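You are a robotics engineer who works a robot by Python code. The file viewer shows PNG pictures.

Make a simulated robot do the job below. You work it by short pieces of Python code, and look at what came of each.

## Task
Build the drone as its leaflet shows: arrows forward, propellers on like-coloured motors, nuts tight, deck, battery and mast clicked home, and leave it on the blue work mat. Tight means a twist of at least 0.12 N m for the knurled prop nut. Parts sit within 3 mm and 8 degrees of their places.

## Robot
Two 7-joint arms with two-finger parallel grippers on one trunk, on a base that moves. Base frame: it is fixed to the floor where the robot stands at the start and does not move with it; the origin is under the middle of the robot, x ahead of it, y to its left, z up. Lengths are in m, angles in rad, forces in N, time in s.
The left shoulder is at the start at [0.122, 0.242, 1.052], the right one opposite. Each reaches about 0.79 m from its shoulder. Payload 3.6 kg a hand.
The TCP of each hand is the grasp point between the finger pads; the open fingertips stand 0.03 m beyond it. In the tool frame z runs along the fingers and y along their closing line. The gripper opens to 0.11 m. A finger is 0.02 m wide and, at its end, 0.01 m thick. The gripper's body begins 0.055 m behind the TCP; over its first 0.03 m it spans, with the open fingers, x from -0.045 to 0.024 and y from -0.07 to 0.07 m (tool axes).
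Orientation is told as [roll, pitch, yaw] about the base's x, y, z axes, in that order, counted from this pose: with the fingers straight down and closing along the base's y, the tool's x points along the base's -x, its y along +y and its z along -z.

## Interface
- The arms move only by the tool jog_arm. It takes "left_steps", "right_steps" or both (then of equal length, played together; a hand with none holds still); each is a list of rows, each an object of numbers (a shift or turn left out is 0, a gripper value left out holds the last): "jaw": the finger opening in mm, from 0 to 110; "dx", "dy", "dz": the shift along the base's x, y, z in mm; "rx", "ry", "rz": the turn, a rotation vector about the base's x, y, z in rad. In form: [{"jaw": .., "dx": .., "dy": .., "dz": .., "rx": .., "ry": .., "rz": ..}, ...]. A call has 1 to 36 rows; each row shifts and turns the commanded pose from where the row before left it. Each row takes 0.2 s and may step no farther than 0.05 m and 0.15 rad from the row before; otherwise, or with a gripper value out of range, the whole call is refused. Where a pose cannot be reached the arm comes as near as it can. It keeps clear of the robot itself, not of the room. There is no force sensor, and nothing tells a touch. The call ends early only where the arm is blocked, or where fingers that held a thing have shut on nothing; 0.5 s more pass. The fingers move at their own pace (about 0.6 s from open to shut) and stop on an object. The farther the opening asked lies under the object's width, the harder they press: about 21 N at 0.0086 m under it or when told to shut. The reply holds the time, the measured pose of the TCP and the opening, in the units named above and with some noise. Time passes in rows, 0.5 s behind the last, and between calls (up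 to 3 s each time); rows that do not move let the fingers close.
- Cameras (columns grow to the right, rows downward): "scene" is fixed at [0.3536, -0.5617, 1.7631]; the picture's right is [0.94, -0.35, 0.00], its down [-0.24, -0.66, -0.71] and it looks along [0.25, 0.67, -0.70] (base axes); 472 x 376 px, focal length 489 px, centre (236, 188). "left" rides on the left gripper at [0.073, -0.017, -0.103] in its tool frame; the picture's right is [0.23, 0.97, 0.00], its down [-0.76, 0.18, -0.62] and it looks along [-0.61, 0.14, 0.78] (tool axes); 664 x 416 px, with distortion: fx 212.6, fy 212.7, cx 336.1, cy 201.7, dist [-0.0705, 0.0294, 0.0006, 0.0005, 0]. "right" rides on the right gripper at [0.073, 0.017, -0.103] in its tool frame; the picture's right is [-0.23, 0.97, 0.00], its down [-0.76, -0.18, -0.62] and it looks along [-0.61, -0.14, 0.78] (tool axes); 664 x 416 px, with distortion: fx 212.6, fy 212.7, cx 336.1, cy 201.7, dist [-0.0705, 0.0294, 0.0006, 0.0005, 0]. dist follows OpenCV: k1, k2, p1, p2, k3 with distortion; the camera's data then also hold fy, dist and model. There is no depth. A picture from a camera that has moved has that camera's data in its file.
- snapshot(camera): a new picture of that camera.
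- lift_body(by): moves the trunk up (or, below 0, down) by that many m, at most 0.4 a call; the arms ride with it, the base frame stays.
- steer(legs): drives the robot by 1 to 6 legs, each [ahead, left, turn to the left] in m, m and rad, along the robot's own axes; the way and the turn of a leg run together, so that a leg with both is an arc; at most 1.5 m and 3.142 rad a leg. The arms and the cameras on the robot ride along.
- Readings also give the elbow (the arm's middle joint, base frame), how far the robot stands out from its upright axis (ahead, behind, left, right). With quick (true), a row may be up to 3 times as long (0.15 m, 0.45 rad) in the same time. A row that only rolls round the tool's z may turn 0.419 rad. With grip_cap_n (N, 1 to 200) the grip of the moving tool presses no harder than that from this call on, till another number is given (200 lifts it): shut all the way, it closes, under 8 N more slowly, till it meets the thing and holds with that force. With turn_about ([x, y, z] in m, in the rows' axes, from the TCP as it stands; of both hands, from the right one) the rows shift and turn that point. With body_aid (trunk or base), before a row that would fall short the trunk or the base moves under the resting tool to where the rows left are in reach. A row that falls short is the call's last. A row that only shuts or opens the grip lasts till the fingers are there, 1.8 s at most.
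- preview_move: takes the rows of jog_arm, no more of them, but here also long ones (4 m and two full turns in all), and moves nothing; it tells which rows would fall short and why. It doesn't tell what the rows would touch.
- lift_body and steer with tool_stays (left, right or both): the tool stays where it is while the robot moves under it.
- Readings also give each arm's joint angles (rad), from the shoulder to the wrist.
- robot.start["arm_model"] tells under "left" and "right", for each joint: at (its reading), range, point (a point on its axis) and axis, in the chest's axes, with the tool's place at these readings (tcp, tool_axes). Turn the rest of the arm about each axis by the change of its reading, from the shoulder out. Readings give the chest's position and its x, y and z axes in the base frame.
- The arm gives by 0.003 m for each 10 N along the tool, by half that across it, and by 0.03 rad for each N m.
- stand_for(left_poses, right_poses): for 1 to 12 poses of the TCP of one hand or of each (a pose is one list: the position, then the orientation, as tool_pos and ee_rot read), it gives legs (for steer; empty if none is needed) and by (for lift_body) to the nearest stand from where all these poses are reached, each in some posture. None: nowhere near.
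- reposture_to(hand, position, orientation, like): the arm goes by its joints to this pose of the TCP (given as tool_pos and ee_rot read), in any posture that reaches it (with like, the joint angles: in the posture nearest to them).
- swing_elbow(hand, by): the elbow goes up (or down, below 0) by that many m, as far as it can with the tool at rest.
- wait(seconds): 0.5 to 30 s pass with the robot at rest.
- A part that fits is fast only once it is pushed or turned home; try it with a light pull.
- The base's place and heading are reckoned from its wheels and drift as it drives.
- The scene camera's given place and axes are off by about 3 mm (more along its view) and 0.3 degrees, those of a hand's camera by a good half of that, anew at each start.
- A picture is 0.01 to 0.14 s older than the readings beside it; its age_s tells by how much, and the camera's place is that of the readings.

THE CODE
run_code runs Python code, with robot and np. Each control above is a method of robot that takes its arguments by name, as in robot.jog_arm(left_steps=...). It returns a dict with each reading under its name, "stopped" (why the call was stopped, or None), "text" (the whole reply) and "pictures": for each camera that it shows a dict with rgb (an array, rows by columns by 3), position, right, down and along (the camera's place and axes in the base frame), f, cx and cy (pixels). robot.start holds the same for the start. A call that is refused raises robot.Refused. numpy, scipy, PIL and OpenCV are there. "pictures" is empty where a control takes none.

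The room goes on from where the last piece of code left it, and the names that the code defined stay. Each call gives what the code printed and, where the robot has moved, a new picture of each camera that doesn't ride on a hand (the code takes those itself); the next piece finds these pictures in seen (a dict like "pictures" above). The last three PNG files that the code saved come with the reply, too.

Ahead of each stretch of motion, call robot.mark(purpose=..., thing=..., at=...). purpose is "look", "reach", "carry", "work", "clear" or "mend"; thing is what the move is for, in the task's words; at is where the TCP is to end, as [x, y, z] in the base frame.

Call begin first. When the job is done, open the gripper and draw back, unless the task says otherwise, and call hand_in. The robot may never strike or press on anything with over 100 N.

Request:
begin()

```text
The code runs in /workdir/runs/start0.
time_s: 0.0
left_tool_pos: [0.4801, 0.349, 1.0589]
left_ee_rot: [-0.001, 0.0, 0.001]
left_width: 0.1101
left_joint angles: [2.566, 1.093, -1.826, 1.785, 2.861, -2.377, 1.606]
left_elbow: [0.2538, 0.5085, 1.1531]
right_tool_pos: [0.54, -0.4351, 1.0847]
right_ee_rot: [0.0, -0.001, 0.0]
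right_width: 0.11
right_joint angles: [2.587, 0.995, -1.941, 1.318, -2.213, 2.457, 2.492]
right_elbow: [0.2755, -0.4876, 1.1693]
trunk travel left (down, up): [-0.17, 0.593]
robot x, y, heading: [0.0009, 0.0034, 0.0]
stands out: [0.597, 0.274, 0.576, 0.558]
chest position: [0.1044, -0.0003, 1.0568]
chest axes: [[0.9578, 0.0, -0.2876], [0.0, 1.0, 0.0], [0.2876, 0.0, 0.9578]]
at 0 s; pictures: scene
```

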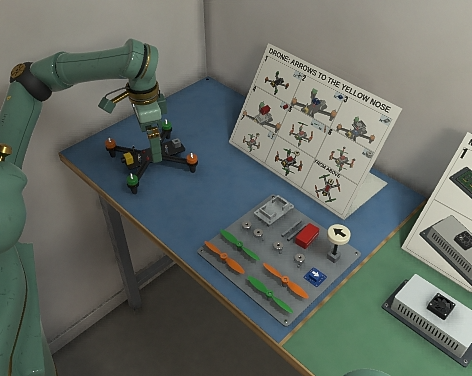

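```python
from PIL import Image
import cv2, json
print({k:v for k,v in robot.start.items() if k not in('pictures',)})
P={}
for c in ['scene','left','right']:
    r=robot.snapshot(camera=c)
    p=r['pictures'][c];P[c]=p
    print(c,{k:v for k,v in p.items() if k!='rgb'})
    im=Image.fromarray(p['rgb']);s=3 if c=='scene' else 2
    im.resize((im.width*s,im.height*s),Image.LANCZOS).save(c+'.png')
```

```text
{'stopped': None, 'text': 'time_s: 0.0\nleft_tool_pos: [0.4801, 0.349, 1.0589]\nleft_ee_rot: [-0.001, 0.0, 0.001]\nleft_width: 0.1101\nleft_joint angles: [2.566, 1.093, -1.826, 1.785, 2.861, -2.377, 1.606]\nleft_elbow: [0.2538, 0.5085, 1.1531]\nright_tool_pos: [0.54, -0.4351, 1.0847]\nright_ee_rot: [0.0, -0.001, 0.0]\nright_width: 0.11\nright_joint angles: [2.587, 0.995, -1.941, 1.318, -2.213, 2.457, 2.492]\nright_elbow: [0.2755, -0.4876, 1.1693]\ntrunk travel left (down, up): [-0.17, 0.593]\nrobot x, y, heading: [0.0009, 0.0034, 0.0]\nstands out: [0.597, 0.274, 0.576, 0.558]\nchest position: [0.1044, -0.0003, 1.0568]\nchest axes: [[0.9578, 0.0, -0.2876], [0.0, 1.0, 0.0], [0.2876, 0.0, 0.9578]]', 'time_s': 0.0, 'left_tool_pos': [0.4801, 0.349, 1.0589], 'left_ee_rot': [-0.001, 0.0, 0.001], 'left_width': 0.1101, 'left_joint angles': [2.566, 1.093, -1.826, 1.785, 2.861, -2.377, 1.606], 'left_elbow': [0.2538, 0.5085, 1.1531], 'right_tool_pos': [0.54, -0.4351, 1.0847], 'right_ee_rot': [0.0, -0.001, 0.0], 'right_width': 0.11, 'right_joint angles': [2.587, 0.995, -1.941, 1.318, -2.213, 2.457, 2.492], 'right_elbow': [0.2755, -0.4876, 1.1693], 'trunk travel left (down, up)': [-0.17, 0.593], 'robot x, y, heading': [0.0009, 0.0034, 0.0], 'stands out': [0.597, 0.274, 0.576, 0.558], 'chest position': [0.1044, -0.0003, 1.0568], 'chest axes': [[0.9578, 0.0, -0.2876], [0.0, 1.0, 0.0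], [0.2876, 0.0, 0.9578]], 'arm_model': {'left': {'at': [2.56616, 1.09275, -1.82649, 1.78582, 2.8599, -2.37731, 1.60588], 'range': [[-1.15192, 2.96706], [-0.40143, 2.56563], [-2.56563, 2.56563], [0.03491, 2.51327], [-2.86234, 2.86234], [-2.86234, 2.86234], [-3.00197, 3.00197]], 'point': [[0.0193, 0.1737, 0.0001], [0.0193, 0.2417, 0.0001], [0.0427, 0.3248, 0.0363], [0.1171, 0.5058, 0.1376], [0.1847, 0.4708, 0.1972], [0.3042, 0.3485, 0.2927], [0.32, 0.3485, 0.24]], 'axis': [[0.0, -1.0, 0.0], [-0.8393, 0.0, 0.5436], [-0.2501, -0.8879, -0.3862], [0.69, 0.1163, -0.7144], [-0.6102, 0.6243, -0.4877], [-0.9729, 0.0296, 0.2295], [-0.2882, 0.0001, 0.9576]], 'slides': [False, False, False, False, False, False, False], 'tcp': [0.3589, 0.3485, 0.1108], 'tool_axes': [[-0.9576, -0.001, -0.2882], [-0.0009, 1.0, -0.0004], [0.2882, -0.0001, -0.9576]]}, 'right': {'at': [2.58745, 0.99554, -1.94116, 1.31772, -2.21273, 2.45673, 2.49268], 'range': [[-1.15192, 2.96706], [-0.40143, 2.56563], [-2.56563, 2.56563], [0.03491, 2.51327], [-2.86234, 2.86234], [-2.86234, 2.86234], [-3.00197, 3.00197]], 'point': [[0.0193, -0.1737, 0.0001], [0.0193, -0.2417, 0.0001], [0.046, -0.3202, 0.0434], [0.1295, -0.4887, 0.1584], [0.203, -0.4902, 0.2211], [0.3534, -0.4351, 0.3339], [0.3692, -0.4351, 0.2812]], 'axis': [[0.0, -1.0, 0.0], [0.8507, 0.0, -0.5257], [0.286, -0.839, 0.4629], [-0.6334, 0.1969, 0.7483], [0.7677, 0.281, 0.5759], [0.6452, 0.6899, -0.3282], [0.2877, 0.0002, -0.9577]], 'slides': [False, False, False, False, False, False, False], 'tcp': [0.4081, -0.4351, 0.1519], 'tool_axes': [[-0.9577, 0.0004, -0.2877], [0.0003, 1.0, 0.0003], [0.2877, 0.0002, -0.9577]]}}}
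scene {'position': array([ 0.3536, -0.5617,  1.7631]), 'right': array([ 0.9384, -0.3456,  0.    ]), 'down': array([-0.2418, -0.6564, -0.7146]), 'along': array([ 0.247 ,  0.6706, -0.6995]), 'f': 489.3, 'cx': 236.0, 'cy': 188.0, 'age_s': 0.034}
left {'position': array([0.4082, 0.3311, 1.1614]), 'right': array([-2.292e-01,  9.733e-01, -6.000e-04]), 'down': array([0.7618, 0.1798, 0.6224]), 'along': array([ 0.6059,  0.1422, -0.7828]), 'f': 212.6, 'cx': 336.1, 'cy': 201.7, 'fy': 212.7, 'dist': array([-0.0705,  0.0294,  0.0006,  0.0005,  0.    ]), 'model': 'radial', 'age_s': 0.047}
right {'position': array([ 0.4669, -0.4184,  1.1871]), 'right': array([ 0.2274,  0.9739, -0.0013]), 'down': array([ 0.7615, -0.1769,  0.6236]), 'along': array([ 0.607 , -0.1428, -0.7817]), 'f': 212.6, 'cx': 336.1, 'cy': 201.7, 'fy': 212.7, 'dist': array([-0.0705,  0.0294,  0.0006,  0.0005,  0.    ]), 'model': 'radial', 'age_s': 0.044}
at 0 s; pictures: scene.png, left.png, right.png
```

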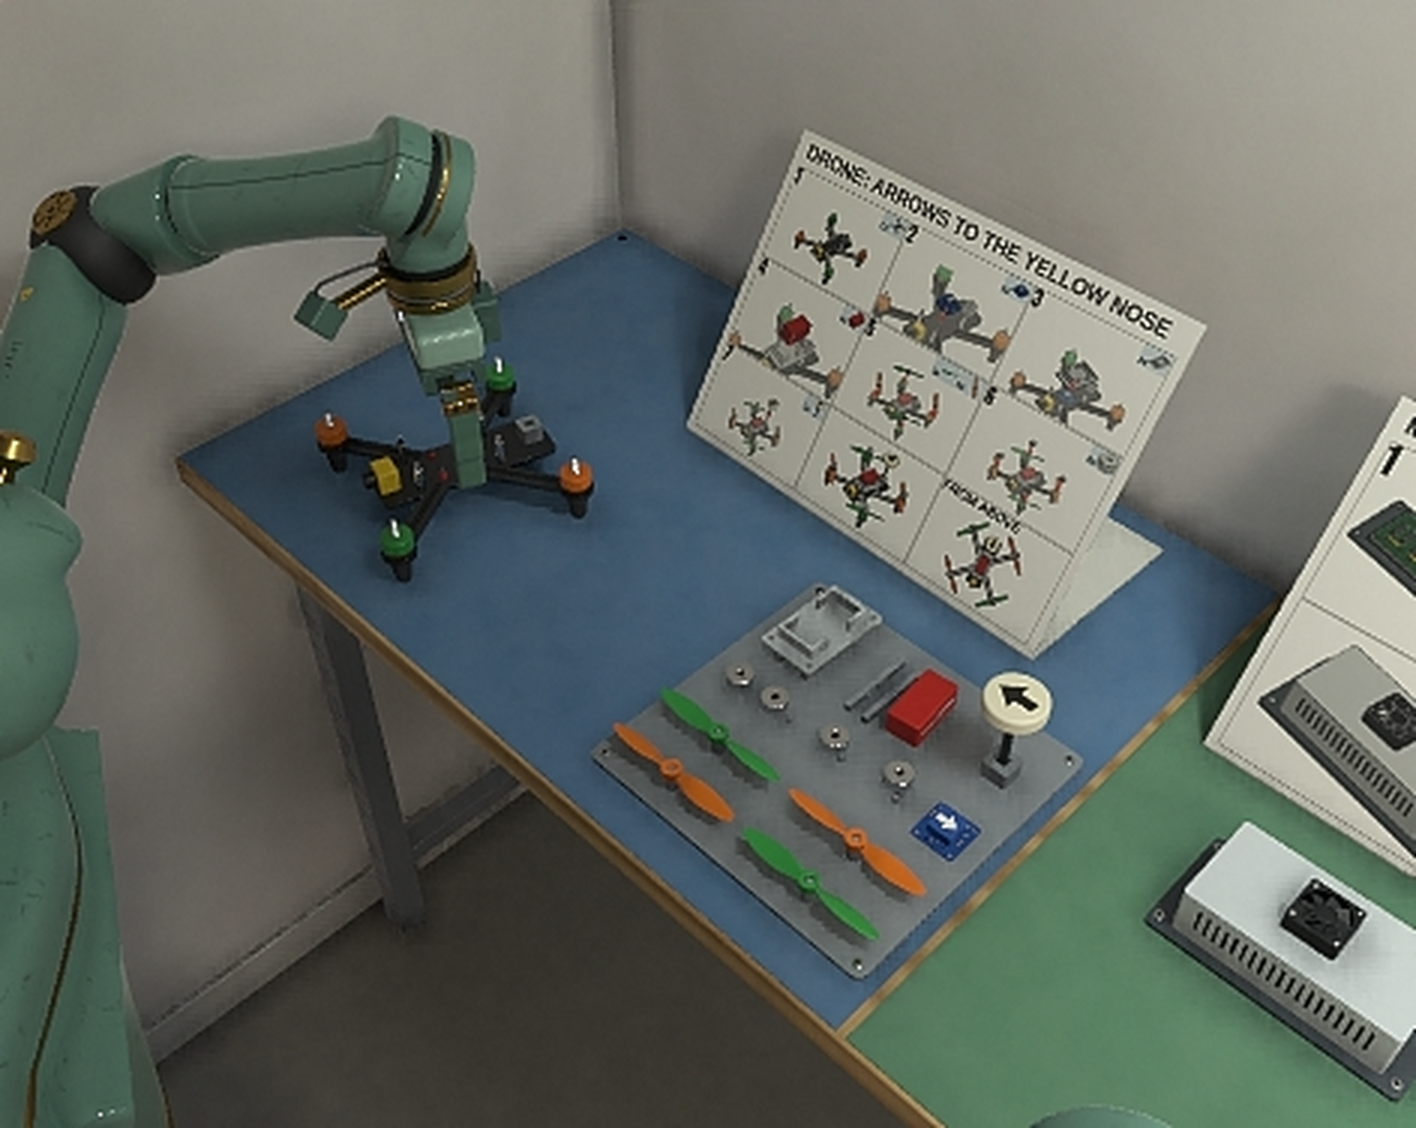

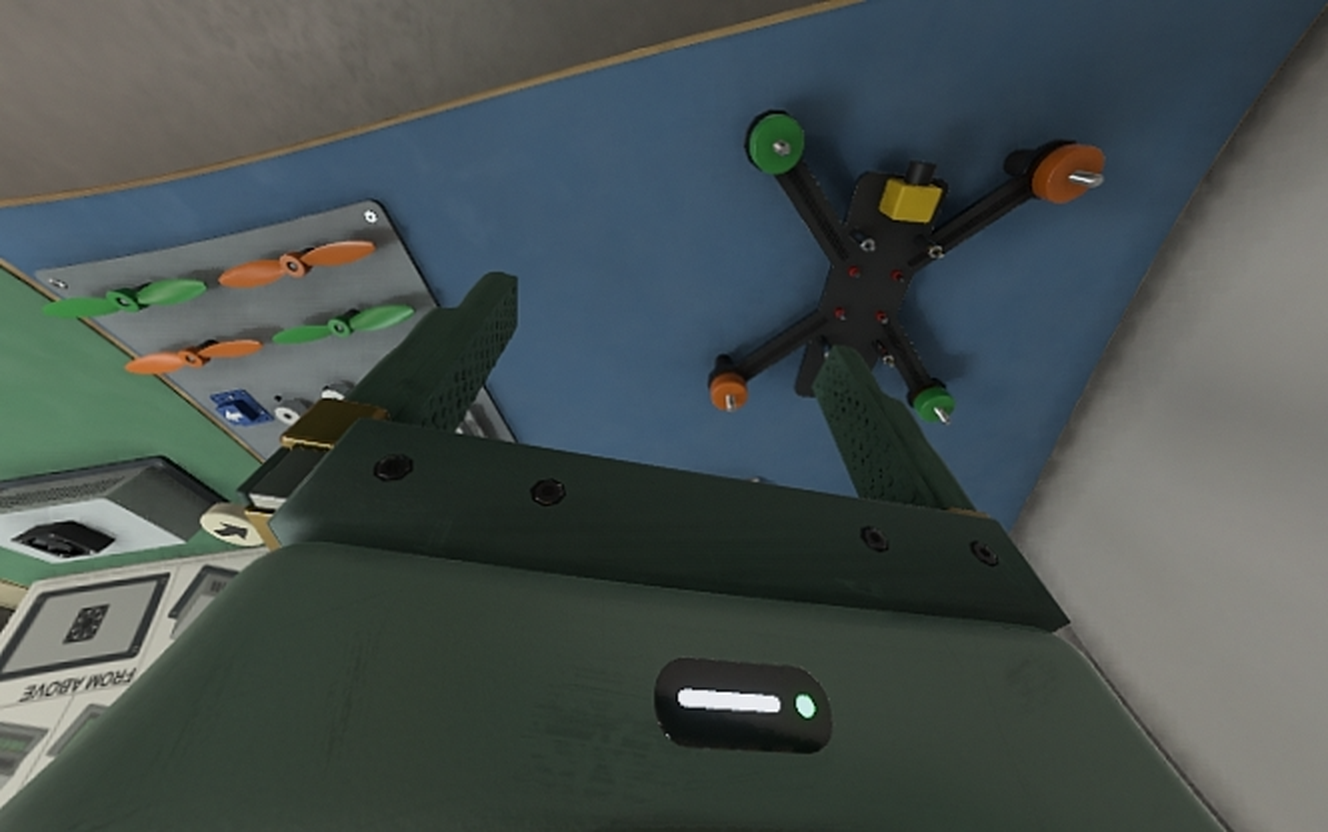

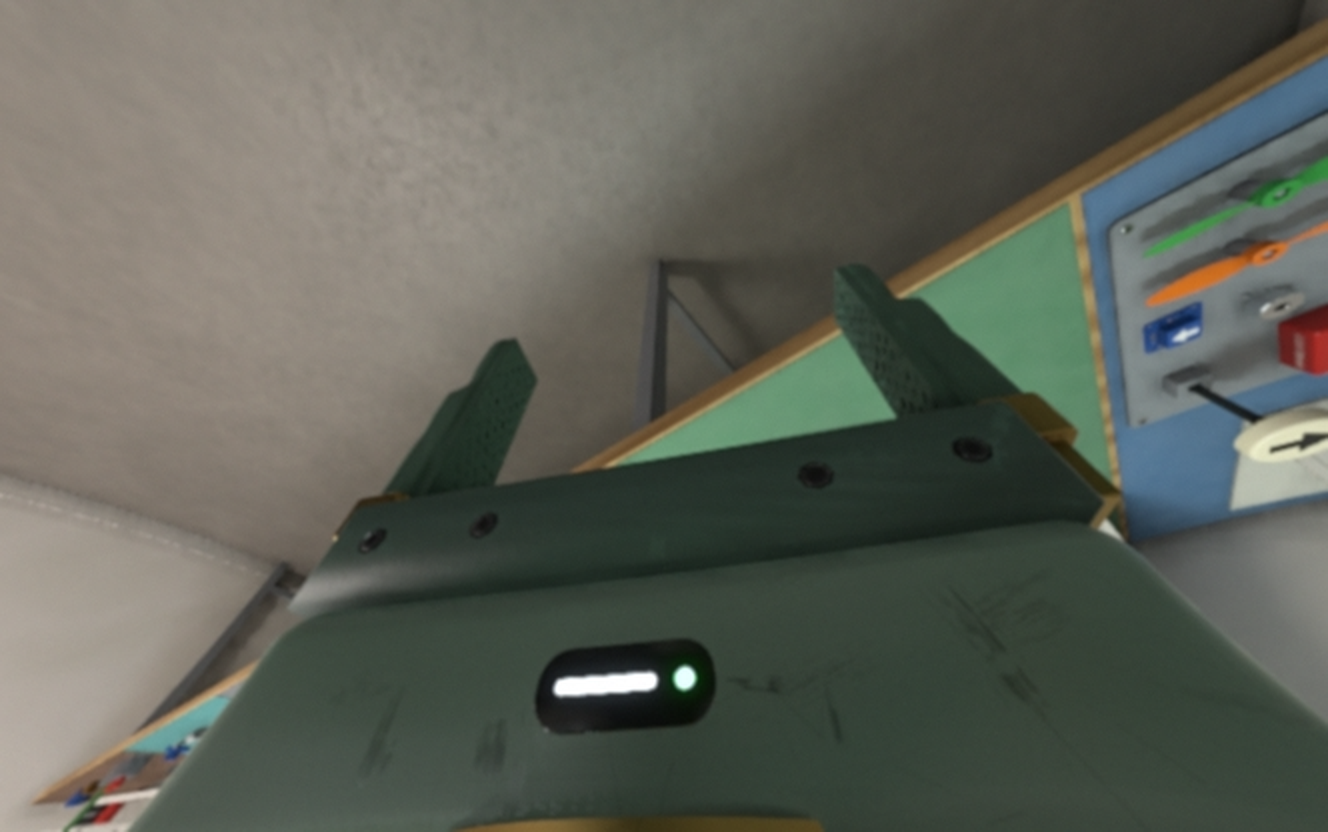

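```python
from scipy.spatial.transform import Rotation as Rot
def snap(c,n=1):
    ps=[robot.snapshot(camera=c)['pictures'][c] for i in range(n)]
    p=dict(ps[-1]); p['rgb']=np.mean([q['rgb'].astype(float) for q in ps],0).round().astype(np.uint8)
    for k in ['position','right','down','along']:
        p[k]=np.mean([q[k] for q in ps],0)
    return p
def KD(p):
    K=np.array([[p['f'],0,p['cx']],[0,p.get('fy',p['f']),p['cy']],[0,0,1.]])
    D=np.array(p.get('dist',np.zeros(5)),float)
    return K,D
def RC(p):
    R=np.array([p['right'],p['down'],p['along']],float)
    u,s,vt=np.linalg.svd(R); return u@vt
def proj(p,X):
    X=np.atleast_2d(np.array(X,float));K,D=KD(p)
    Xc=(X-p['position'])@RC(p).T
    uv,_=cv2.projectPoints(Xc,np.zeros(3),np.zeros(3),K,D)
    return uv.reshape(-1,2)
def ray(p,uv):
    K,D=KD(p)
    xy=cv2.undistortPointsIter(np.array(uv,float).reshape(1,1,2),K,D,None,None,(3,100,1e-9)).ravel()
    d=RC(p).T@np.array([xy[0],xy[1],1]);return d/np.linalg.norm(d)
def onz(p,uv,z):
    d=ray(p,uv);o=np.array(p['position']);return o+d*(z-o[2])/d[2]
def tri(obs):
    A=np.zeros((3,3));b=np.zeros(3)
    for p,uv in obs:
        d=ray(p,uv);M=np.eye(3)-np.outer(d,d);A+=M;b+=M@p['position']
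    X=np.linalg.solve(A,b)
    return X,[ (proj(p,X)[0]-uv).round(1) for p,uv in obs]
from PIL import ImageDraw
def crop(p,box,s,name,grid=10,marks=None,gain=1.0):
    x0,y0,x1,y1=box
    a=p['rgb'].astype(float)
    if gain!=1: a=255*(a/255)**(1/gain)
    im=Image.fromarray(a.clip(0,255).astype(np.uint8)).crop(box).resize(((x1-x0)*s,(y1-y0)*s),Image.BICUBIC)
    d=ImageDraw.Draw(im)
    if grid:
        for x in range((x0//grid+1)*grid,x1,grid):
            X=(x-x0+.5)*s; d.line([X,0,X,8],fill=(255,255,0)); d.text((X+2,8),str(x),fill=(255,255,0))
        for y in range((y0//grid+1)*grid,y1,grid):
            Y=(y-y0+.5)*s; d.line([0,Y,8,Y],fill=(255,255,0)); d.text((10,Y-4),str(y),fill=(255,255,0))
    if marks is not None:
        for u,v in marks:
            X=(u-x0+.5)*s;Y=(v-y0+.5)*s
            d.ellipse([X-1.5,Y-1.5,X+1.5,Y+1.5],fill=(255,0,255))
    im.save(name)
S0=snap('scene',12);L0=snap('left',6);R0=snap('right',6)
crop(S0,(222,36,408,226),7,'a.png')
crop(S0,(190,185,370,335),8,'b.png')
crop(S0,(95,100,215,205),10,'c.png',gain=1.4)
```

```text
at 0 s; pictures: a.png, b.png, c.png
```

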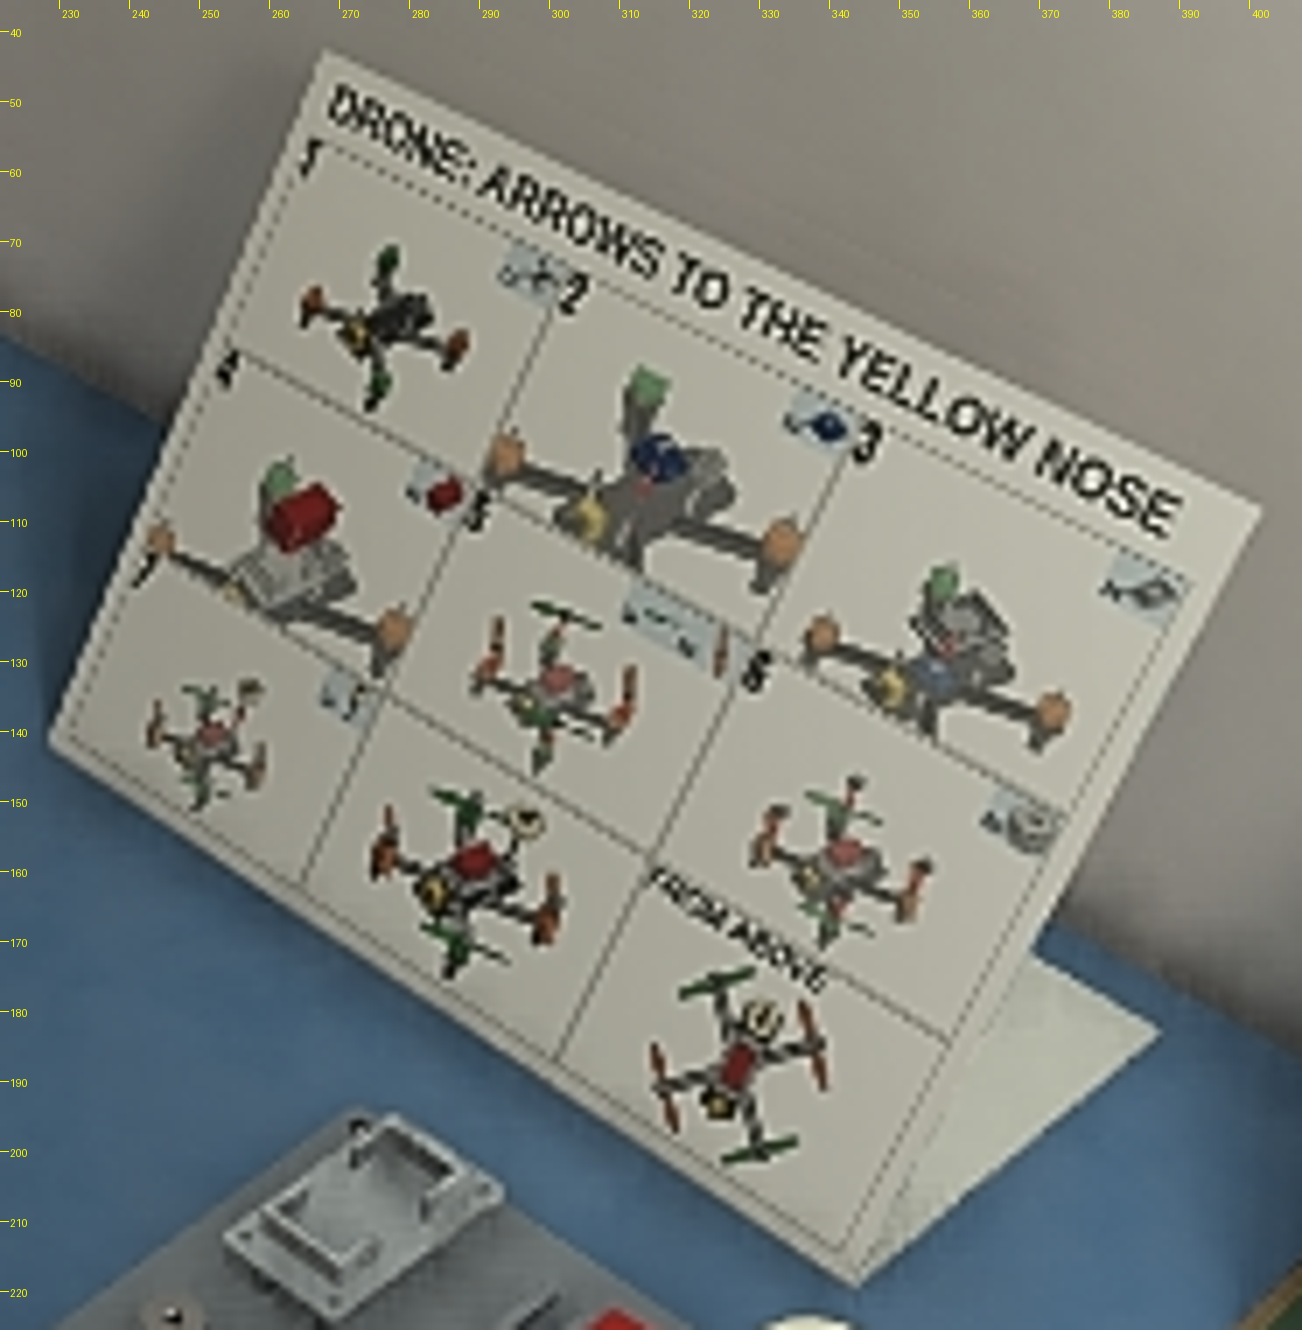

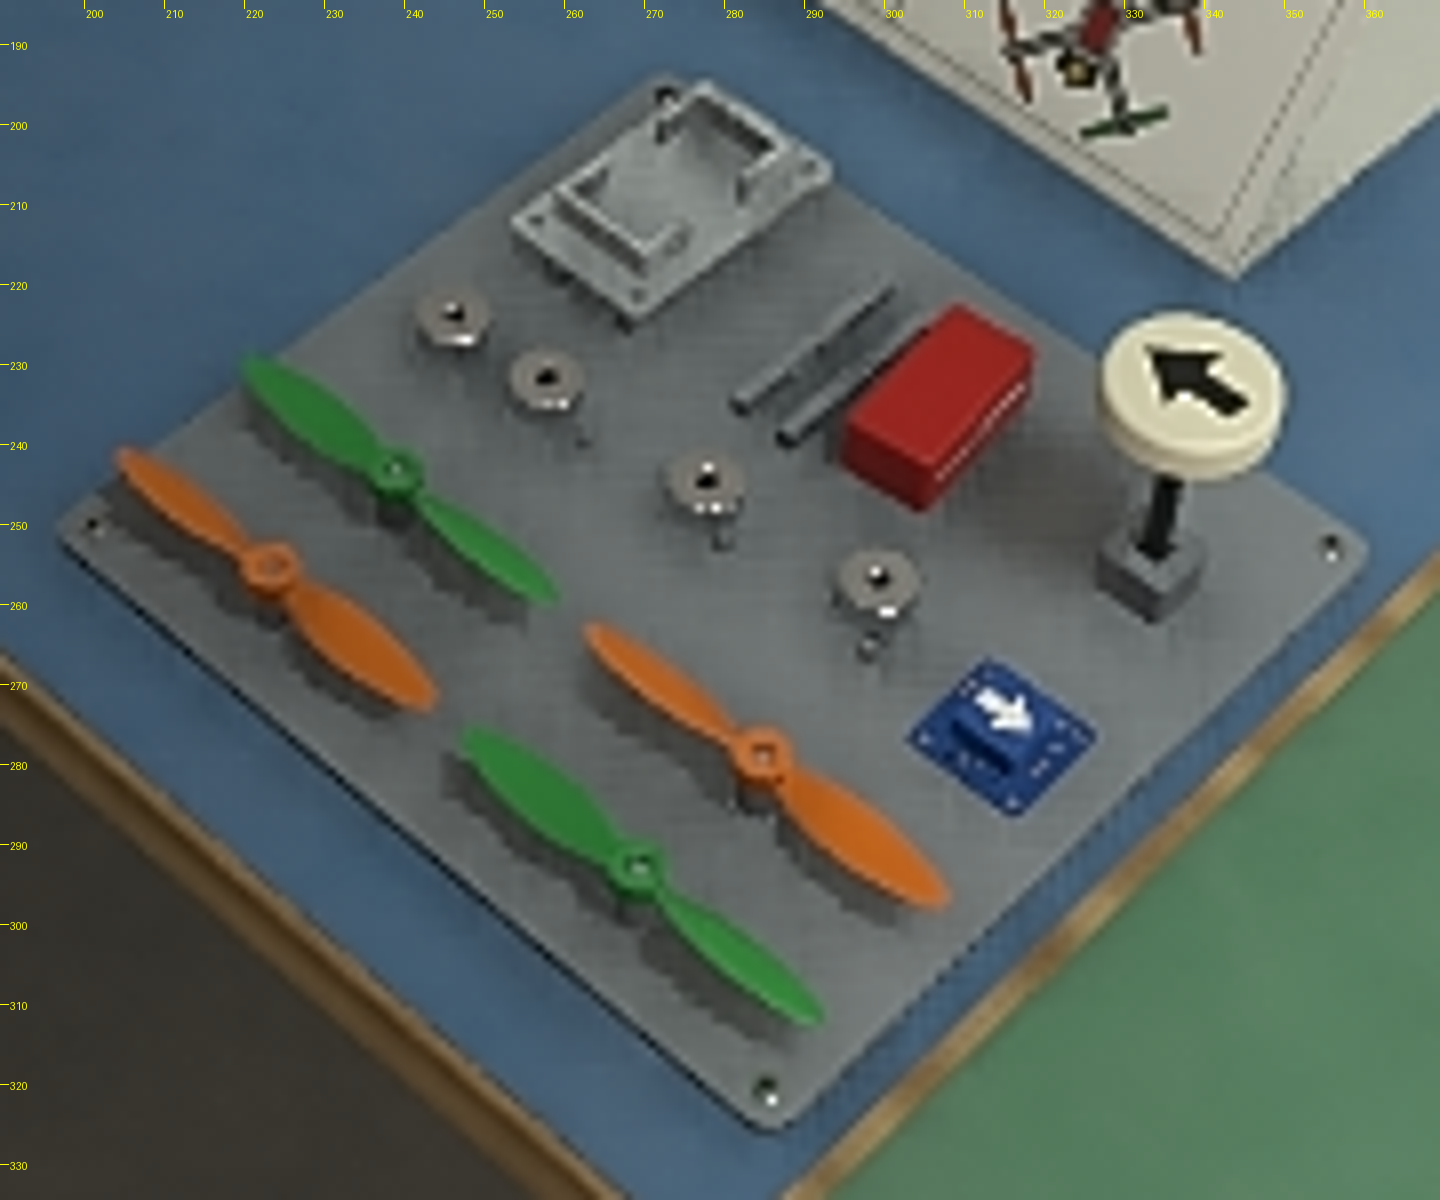

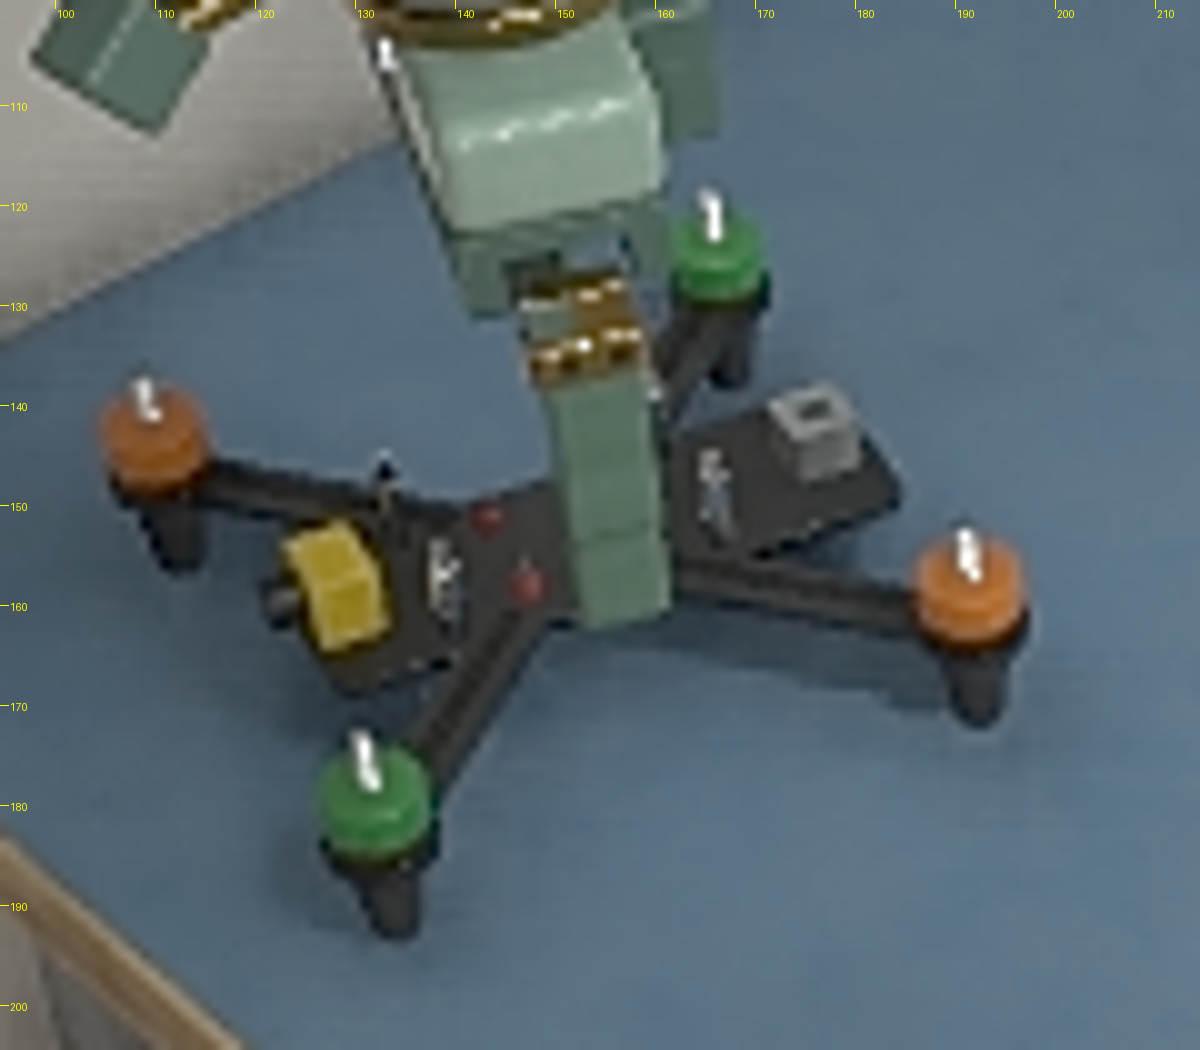

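```python
crop(L0,(340,45,565,225),6,'a.png',gain=1.7)
crop(L0,(10,90,270,285),5,'b.png',gain=1.3)
crop(R0,(540,50,664,245),7,'c.png',gain=1.2)
```

```text
at 0 s; pictures: a.png, b.png, c.png
```

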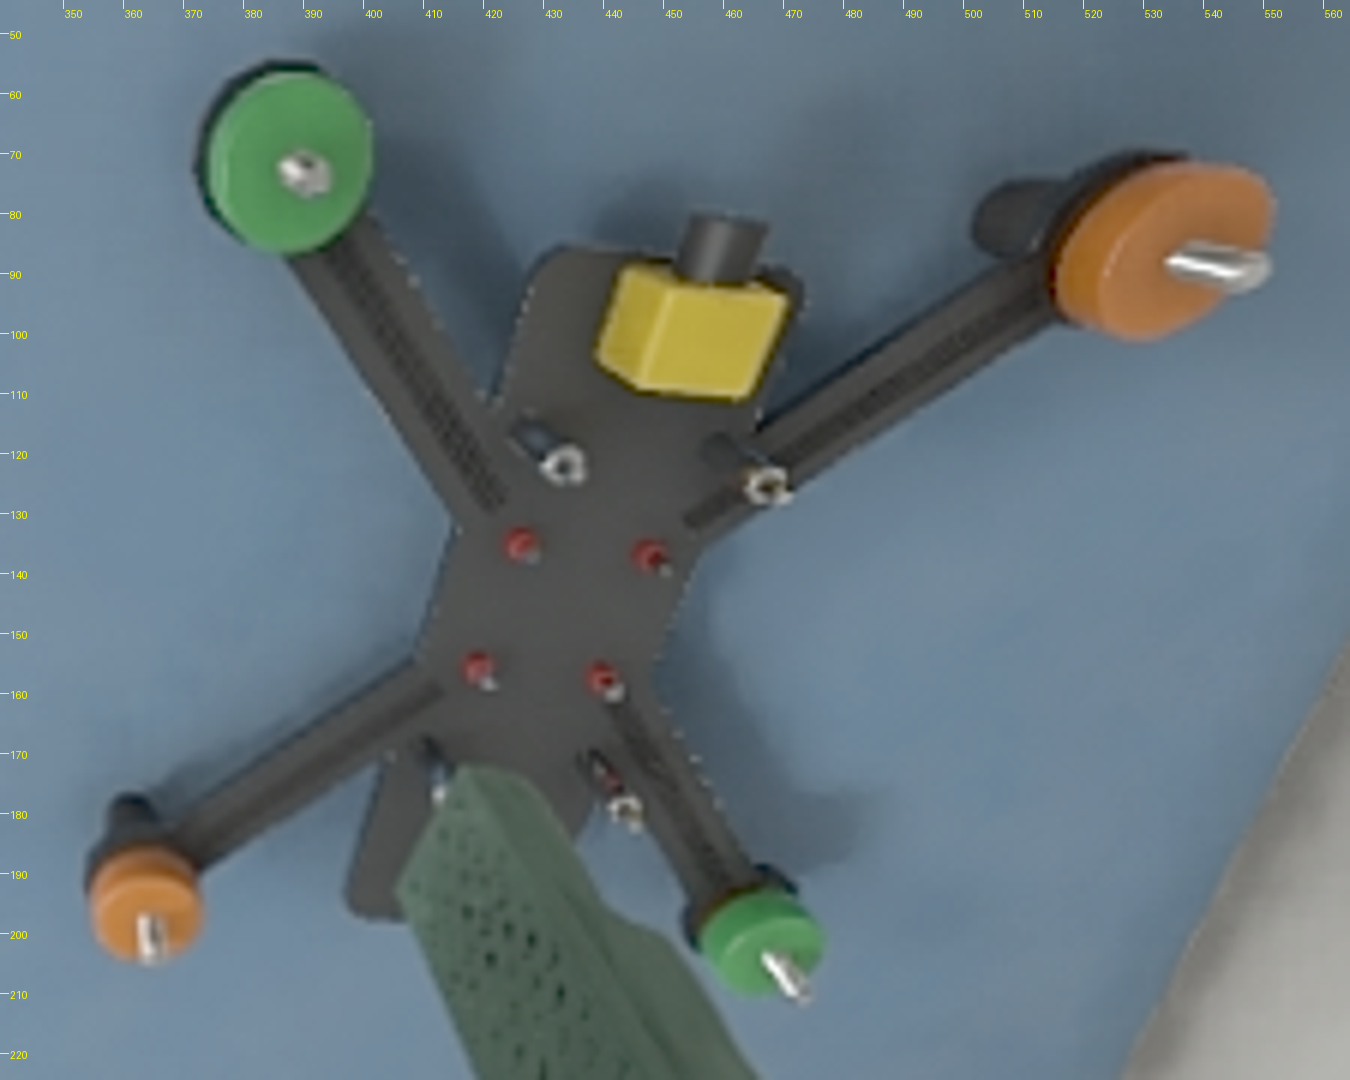

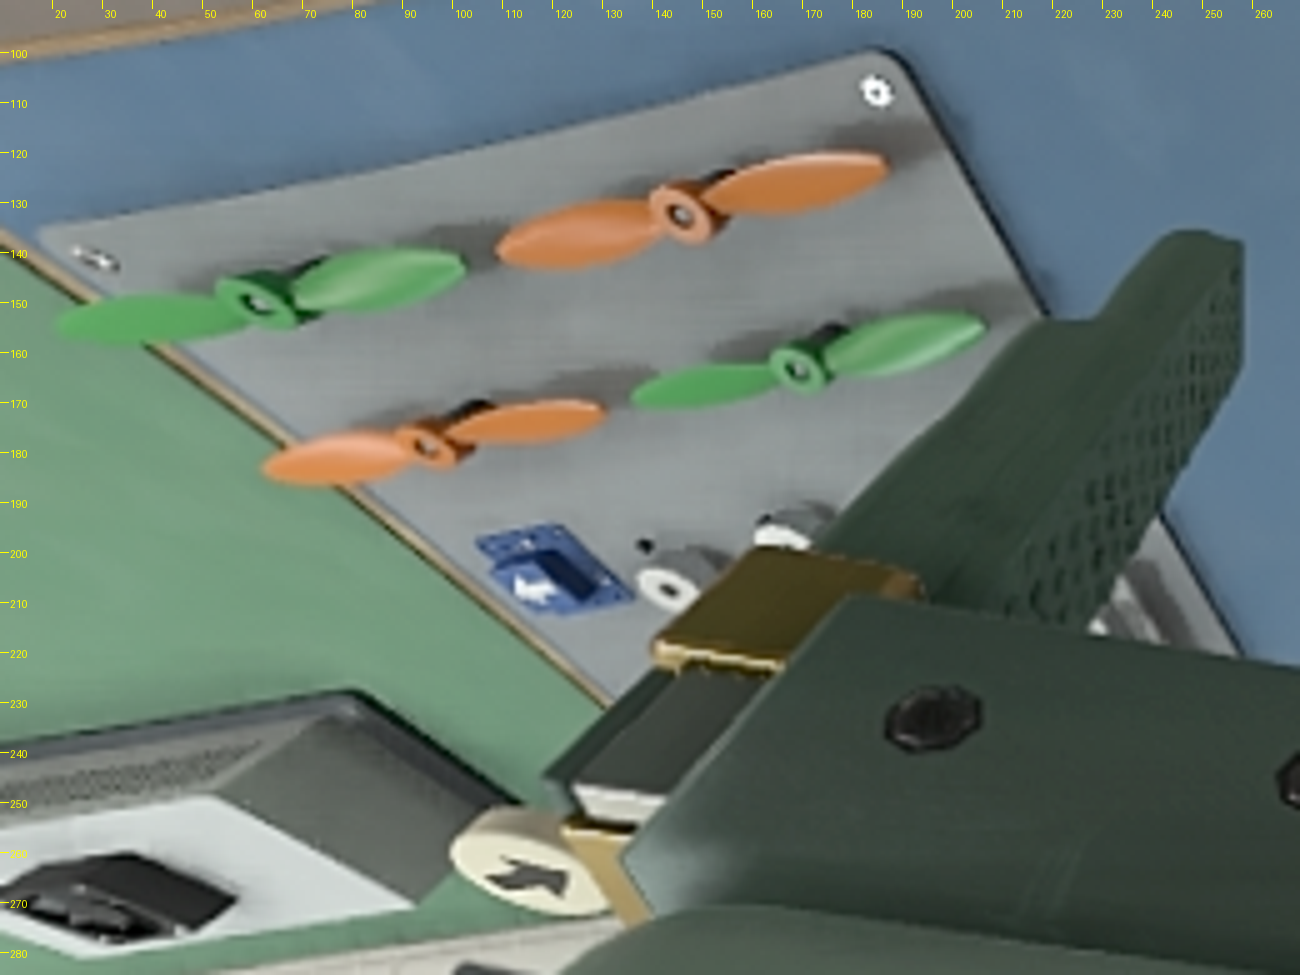

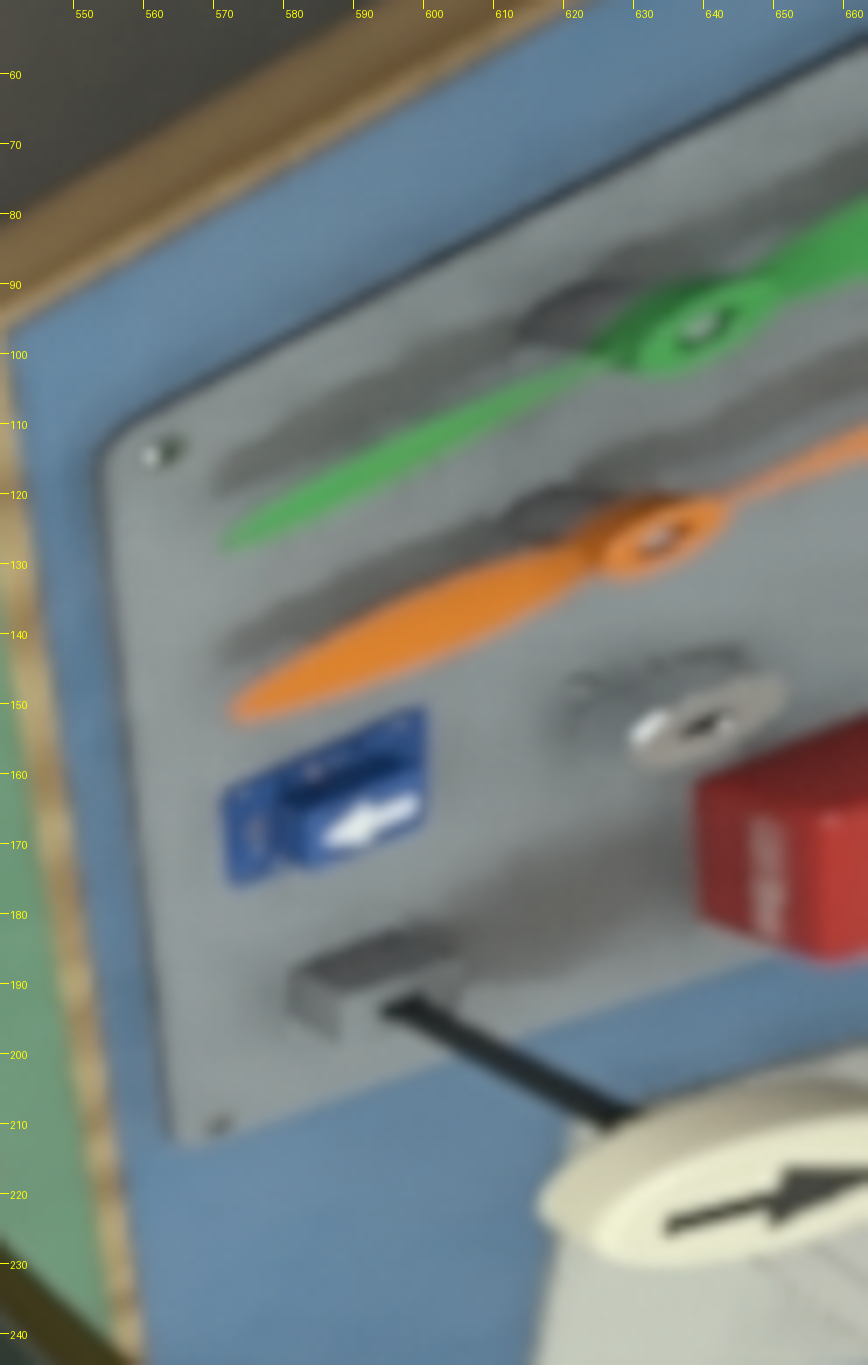

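```python
np.set_printoptions(precision=4,suppress=True,linewidth=160)
def px(box,s,X,Y): return np.array([box[0]+X/s-.5,box[1]+Y/s-.5])
sb=lambda X,Y:(S0,px((190,185),8,X,Y)); sc=lambda X,Y:(S0,px((95,100),10,X,Y))
la=lambda X,Y:(L0,px((340,45),6,X,Y)); lb=lambda X,Y:(L0,px((10,90),5,X,Y)); rc=lambda X,Y:(R0,px((540,50),7,X,Y))
OB={'gF_tip':[sc(360,738),la(308,174)],'oF_tip':[sc(143,385),la(1250,269)],'oR_tip':[sc(965,535),la(152,952)],'gR_tip':[sc(708,195),la(798,990)],
'gF_base':[sc(372,785),la(295,165)],'oF_base':[sc(152,420),la(1183,258)],'oR_base':[sc(971,576),la(148,920)],'gR_base':[sc(716,240),la(772,958)],
'red1':[sc(527,585),la(521,543)],'red2':[sc(487,517),la(649,555)],'stand1':[sc(441,548),la(564,465)],'stand2':[sc(385,468),la(767,485)],
'scrA':[sb(95,526),lb(876,91)],'scrB':[sb(767,1091),lb(96,259),rc(163,452)],'scrC':[sb(1331,547),rc(220,1126)],
'pO1':[sb(271,565),lb(679,214)],'pG1':[sb(397,469),lb(797,370)],'pG2':[sb(639,864),lb(254,303),rc(703,325)],'pO2':[sb(764,752),lb(425,446),rc(662,538)],
'nut4':[sb(879,577),lb(668,590),rc(706,723)],'fc':[sb(1004,710),lb(533,588),rc(370,822)],'mast':[sb(1195,382),lb(528,878),rc(790,1195)]}
for k,o in OB.items():
    X,e=tri(o);print(k,X,e)
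```

```text
gF_tip [0.4209 0.3909 0.9187] [array([ 1. , -0.3]), array([ 1. , -2.9])]
oF_tip [0.3939 0.575  0.9015] [array([0.9, 0.1]), array([ 2.6, -2. ])]
oR_tip [0.5867 0.4156 0.9191] [array([ 0.3, -0.6]), array([-0.3, -1.2])]
gR_tip [0.5568 0.5735 0.9275] [array([ 0. , -0.1]), array([-0.1, -0.2])]
gF_base [0.4214 0.3926 0.9005] [array([ 0.9, -0.3]), array([ 0.8, -2.5])]
oF_base [0.3944 0.5674 0.8947] [array([1. , 0.1]), array([ 2.8, -2.4])]
oR_base [0.5879 0.4166 0.9039] [array([ 0.4, -0.7]), array([-0.3, -1.4])]
gR_base [0.5583 0.5757 0.911 ] [array([ 0.1, -0.5]), array([-0.4, -0.8])]
red1 [0.4781 0.4696 0.8903] [array([ 0.8, -0.6]), array([ 0.3, -2.2])]
red2 [0.4731 0.4968 0.894 ] [array([ 0.7, -0.5]), array([ 0.3, -1.8])]
stand1 [0.4549 0.4551 0.921 ] [array([ 0.6, -0.3]), array([ 0.4, -1.7])]
stand2 [0.4487 0.4974 0.9177] [array([ 0.8, -0.4]), array([ 0.7, -2.1])]
scrA [0.5279 0.1416 0.8551] [array([ 0.8, -0.5]), array([-0.3, -1.7])]
scrB [ 0.6364 -0.0957  0.8535] [array([ 0.7, -0.4]), array([-0.6, -1.7]), array([0.4, 0.3])]
scrC [0.8633 0.0094 0.8534] [array([0.2, 0.1]), array([ 0.2, -0.1])]
pO1 [0.5661 0.0938 0.8774] [array([ 0.7, -0.5]), array([-0.3, -1.5])]
pG1 [0.6118 0.1144 0.8773] [array([ 0.6, -0.5]), array([-0.2, -1.2])]
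pG2 [ 0.6248 -0.0347  0.8759] [array([0.6, 0.1]), array([ 0. , -1.6]), array([1.8, 0.5])]
pO2 [ 0.6704 -0.0135  0.876 ] [array([0.5, 0.1]), array([ 0.2, -1.1]), array([1.6, 0.5])]
nut4 [0.7292 0.0352 0.8676] [array([0.5, 0.1]), array([ 0.3, -1.1]), array([1.9, 0.6])]
fc [ 0.7427 -0.0174  0.8659] [array([0.6, 0.1]), array([ 0.2, -0.9]), array([1.2, 0.2])]
mast [0.8065 0.0161 0.9444] [array([-0. , -0.3]), array([ 0.2, -1.1]), array([0.4, 1. ])]
at 0 s; pictures: none, as the robot has not moved
```

```python
TH=np.arctan2(0.0094+0.0957,0.8633-0.6364);print(np.degrees(TH),np.degrees(np.arctan2(0.6364-0.5279,0.1416+0.0957)))
TH=np.radians(24.7)
U=np.array([np.cos(TH),np.sin(TH),0]);V=np.array([-np.sin(TH),np.cos(TH),0])
def uv(X): return np.array([X@U,X@V,X[2]])
for n,q in {'frontleft':(60,153),'front2':(312,375),'backleft':(207,76),'leafL':(229,141),'leafR':(344,219),'matR':(279,343)}.items():
    X=onz(S0,q,0.85);print(n,X,uv(X))
for k,o in OB.items(): print(k,uv(tri(o)[0]))
r=robot.snapshot(camera='scene');print(r.keys());print(r['text'])
# rectified top views
def ortho(p,c,ax,ay,w,h,res,name=None,gain=1.0):
    xs=(np.arange(int(w/res))+.5)*res-w/2;ys=(np.arange(int(h/res))+.5)*res-h/2
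    G=np.array(c)[None,None]+xs[None,:,None]*np.array(ax)+ys[:,None,None]*np.array(ay)
    q=proj(p,G.reshape(-1,3)).reshape(len(ys),len(xs),2).astype(np.float32)
    a=cv2.remap(p['rgb'],q[...,0],q[...,1],cv2.INTER_CUBIC)
    if gain!=1: a=(255*(a/255.)**(1/gain)).astype(np.uint8)
    if name: Image.fromarray(a).save(name)
    return a
ortho(S0,0.665*U-0.22*V+[0,0,0.865],-V,-U,0.3,0.3,0.00025,'a.png');
src=np.float32([px((222,36),7,*q) for q in [(324,47),(1263,509),(858,1289),(46,740)]]);dst=np.float32([[0,0],[1400,0],[1400,1050],[0,1050]])
H=cv2.getPerspectiveTransform(src,dst);Image.fromarray(cv2.warpPerspective(S0['rgb'],H,(1400,1050),flags=cv2.INTER_CUBIC)).save('b.png')
```

```text
24.85355554643907 24.571165449525683
frontleft [0.2504 0.6239 0.85  ] [0.4882 0.4621 0.85  ]
front2 [ 0.6356 -0.2181  0.85  ] [ 0.4863 -0.4637  0.85  ]
backleft [0.7739 0.8717 0.85  ] [1.0674 0.4685 0.85  ]
leafL [0.7253 0.5073 0.85  ] [0.8709 0.1578 0.85  ]
leafR [0.8915 0.1159 0.85  ] [ 0.8584 -0.2672  0.85  ]
matR [ 0.603  -0.1354  0.85  ] [ 0.4912 -0.375   0.85  ]
gF_tip [0.5457 0.1793 0.9187]
oF_tip [0.5982 0.3578 0.9015]
oR_tip [0.7067 0.1324 0.9191]
gR_tip [0.7455 0.2884 0.9275]
gF_base [0.5469 0.1806 0.9005]
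oF_base [0.5954 0.3507 0.8947]
oR_base [0.7082 0.1328 0.9039]
gR_base [0.7478 0.2897 0.911 ]
red1 [0.6306 0.2269 0.8903]
red2 [0.6374 0.2536 0.894 ]
stand1 [0.6035 0.2234 0.921 ]
stand2 [0.6155 0.2644 0.9177]
scrA [ 0.5387 -0.0919  0.8551]
scrB [ 0.5382 -0.3529  0.8535]
scrC [ 0.7883 -0.3522  0.8534]
pO1 [ 0.5535 -0.1514  0.8774]
pG1 [ 0.6036 -0.1517  0.8773]
pG2 [ 0.5532 -0.2926  0.8759]
pO2 [ 0.6035 -0.2924  0.876 ]
nut4 [ 0.6772 -0.2728  0.8676]
fc [ 0.6675 -0.3262  0.8659]
mast [ 0.7395 -0.3224  0.9444]
dict_keys(['stopped', 'text', 'taken', 'pictures'])
taken
at 0 s; pictures: a.png, b.png
```

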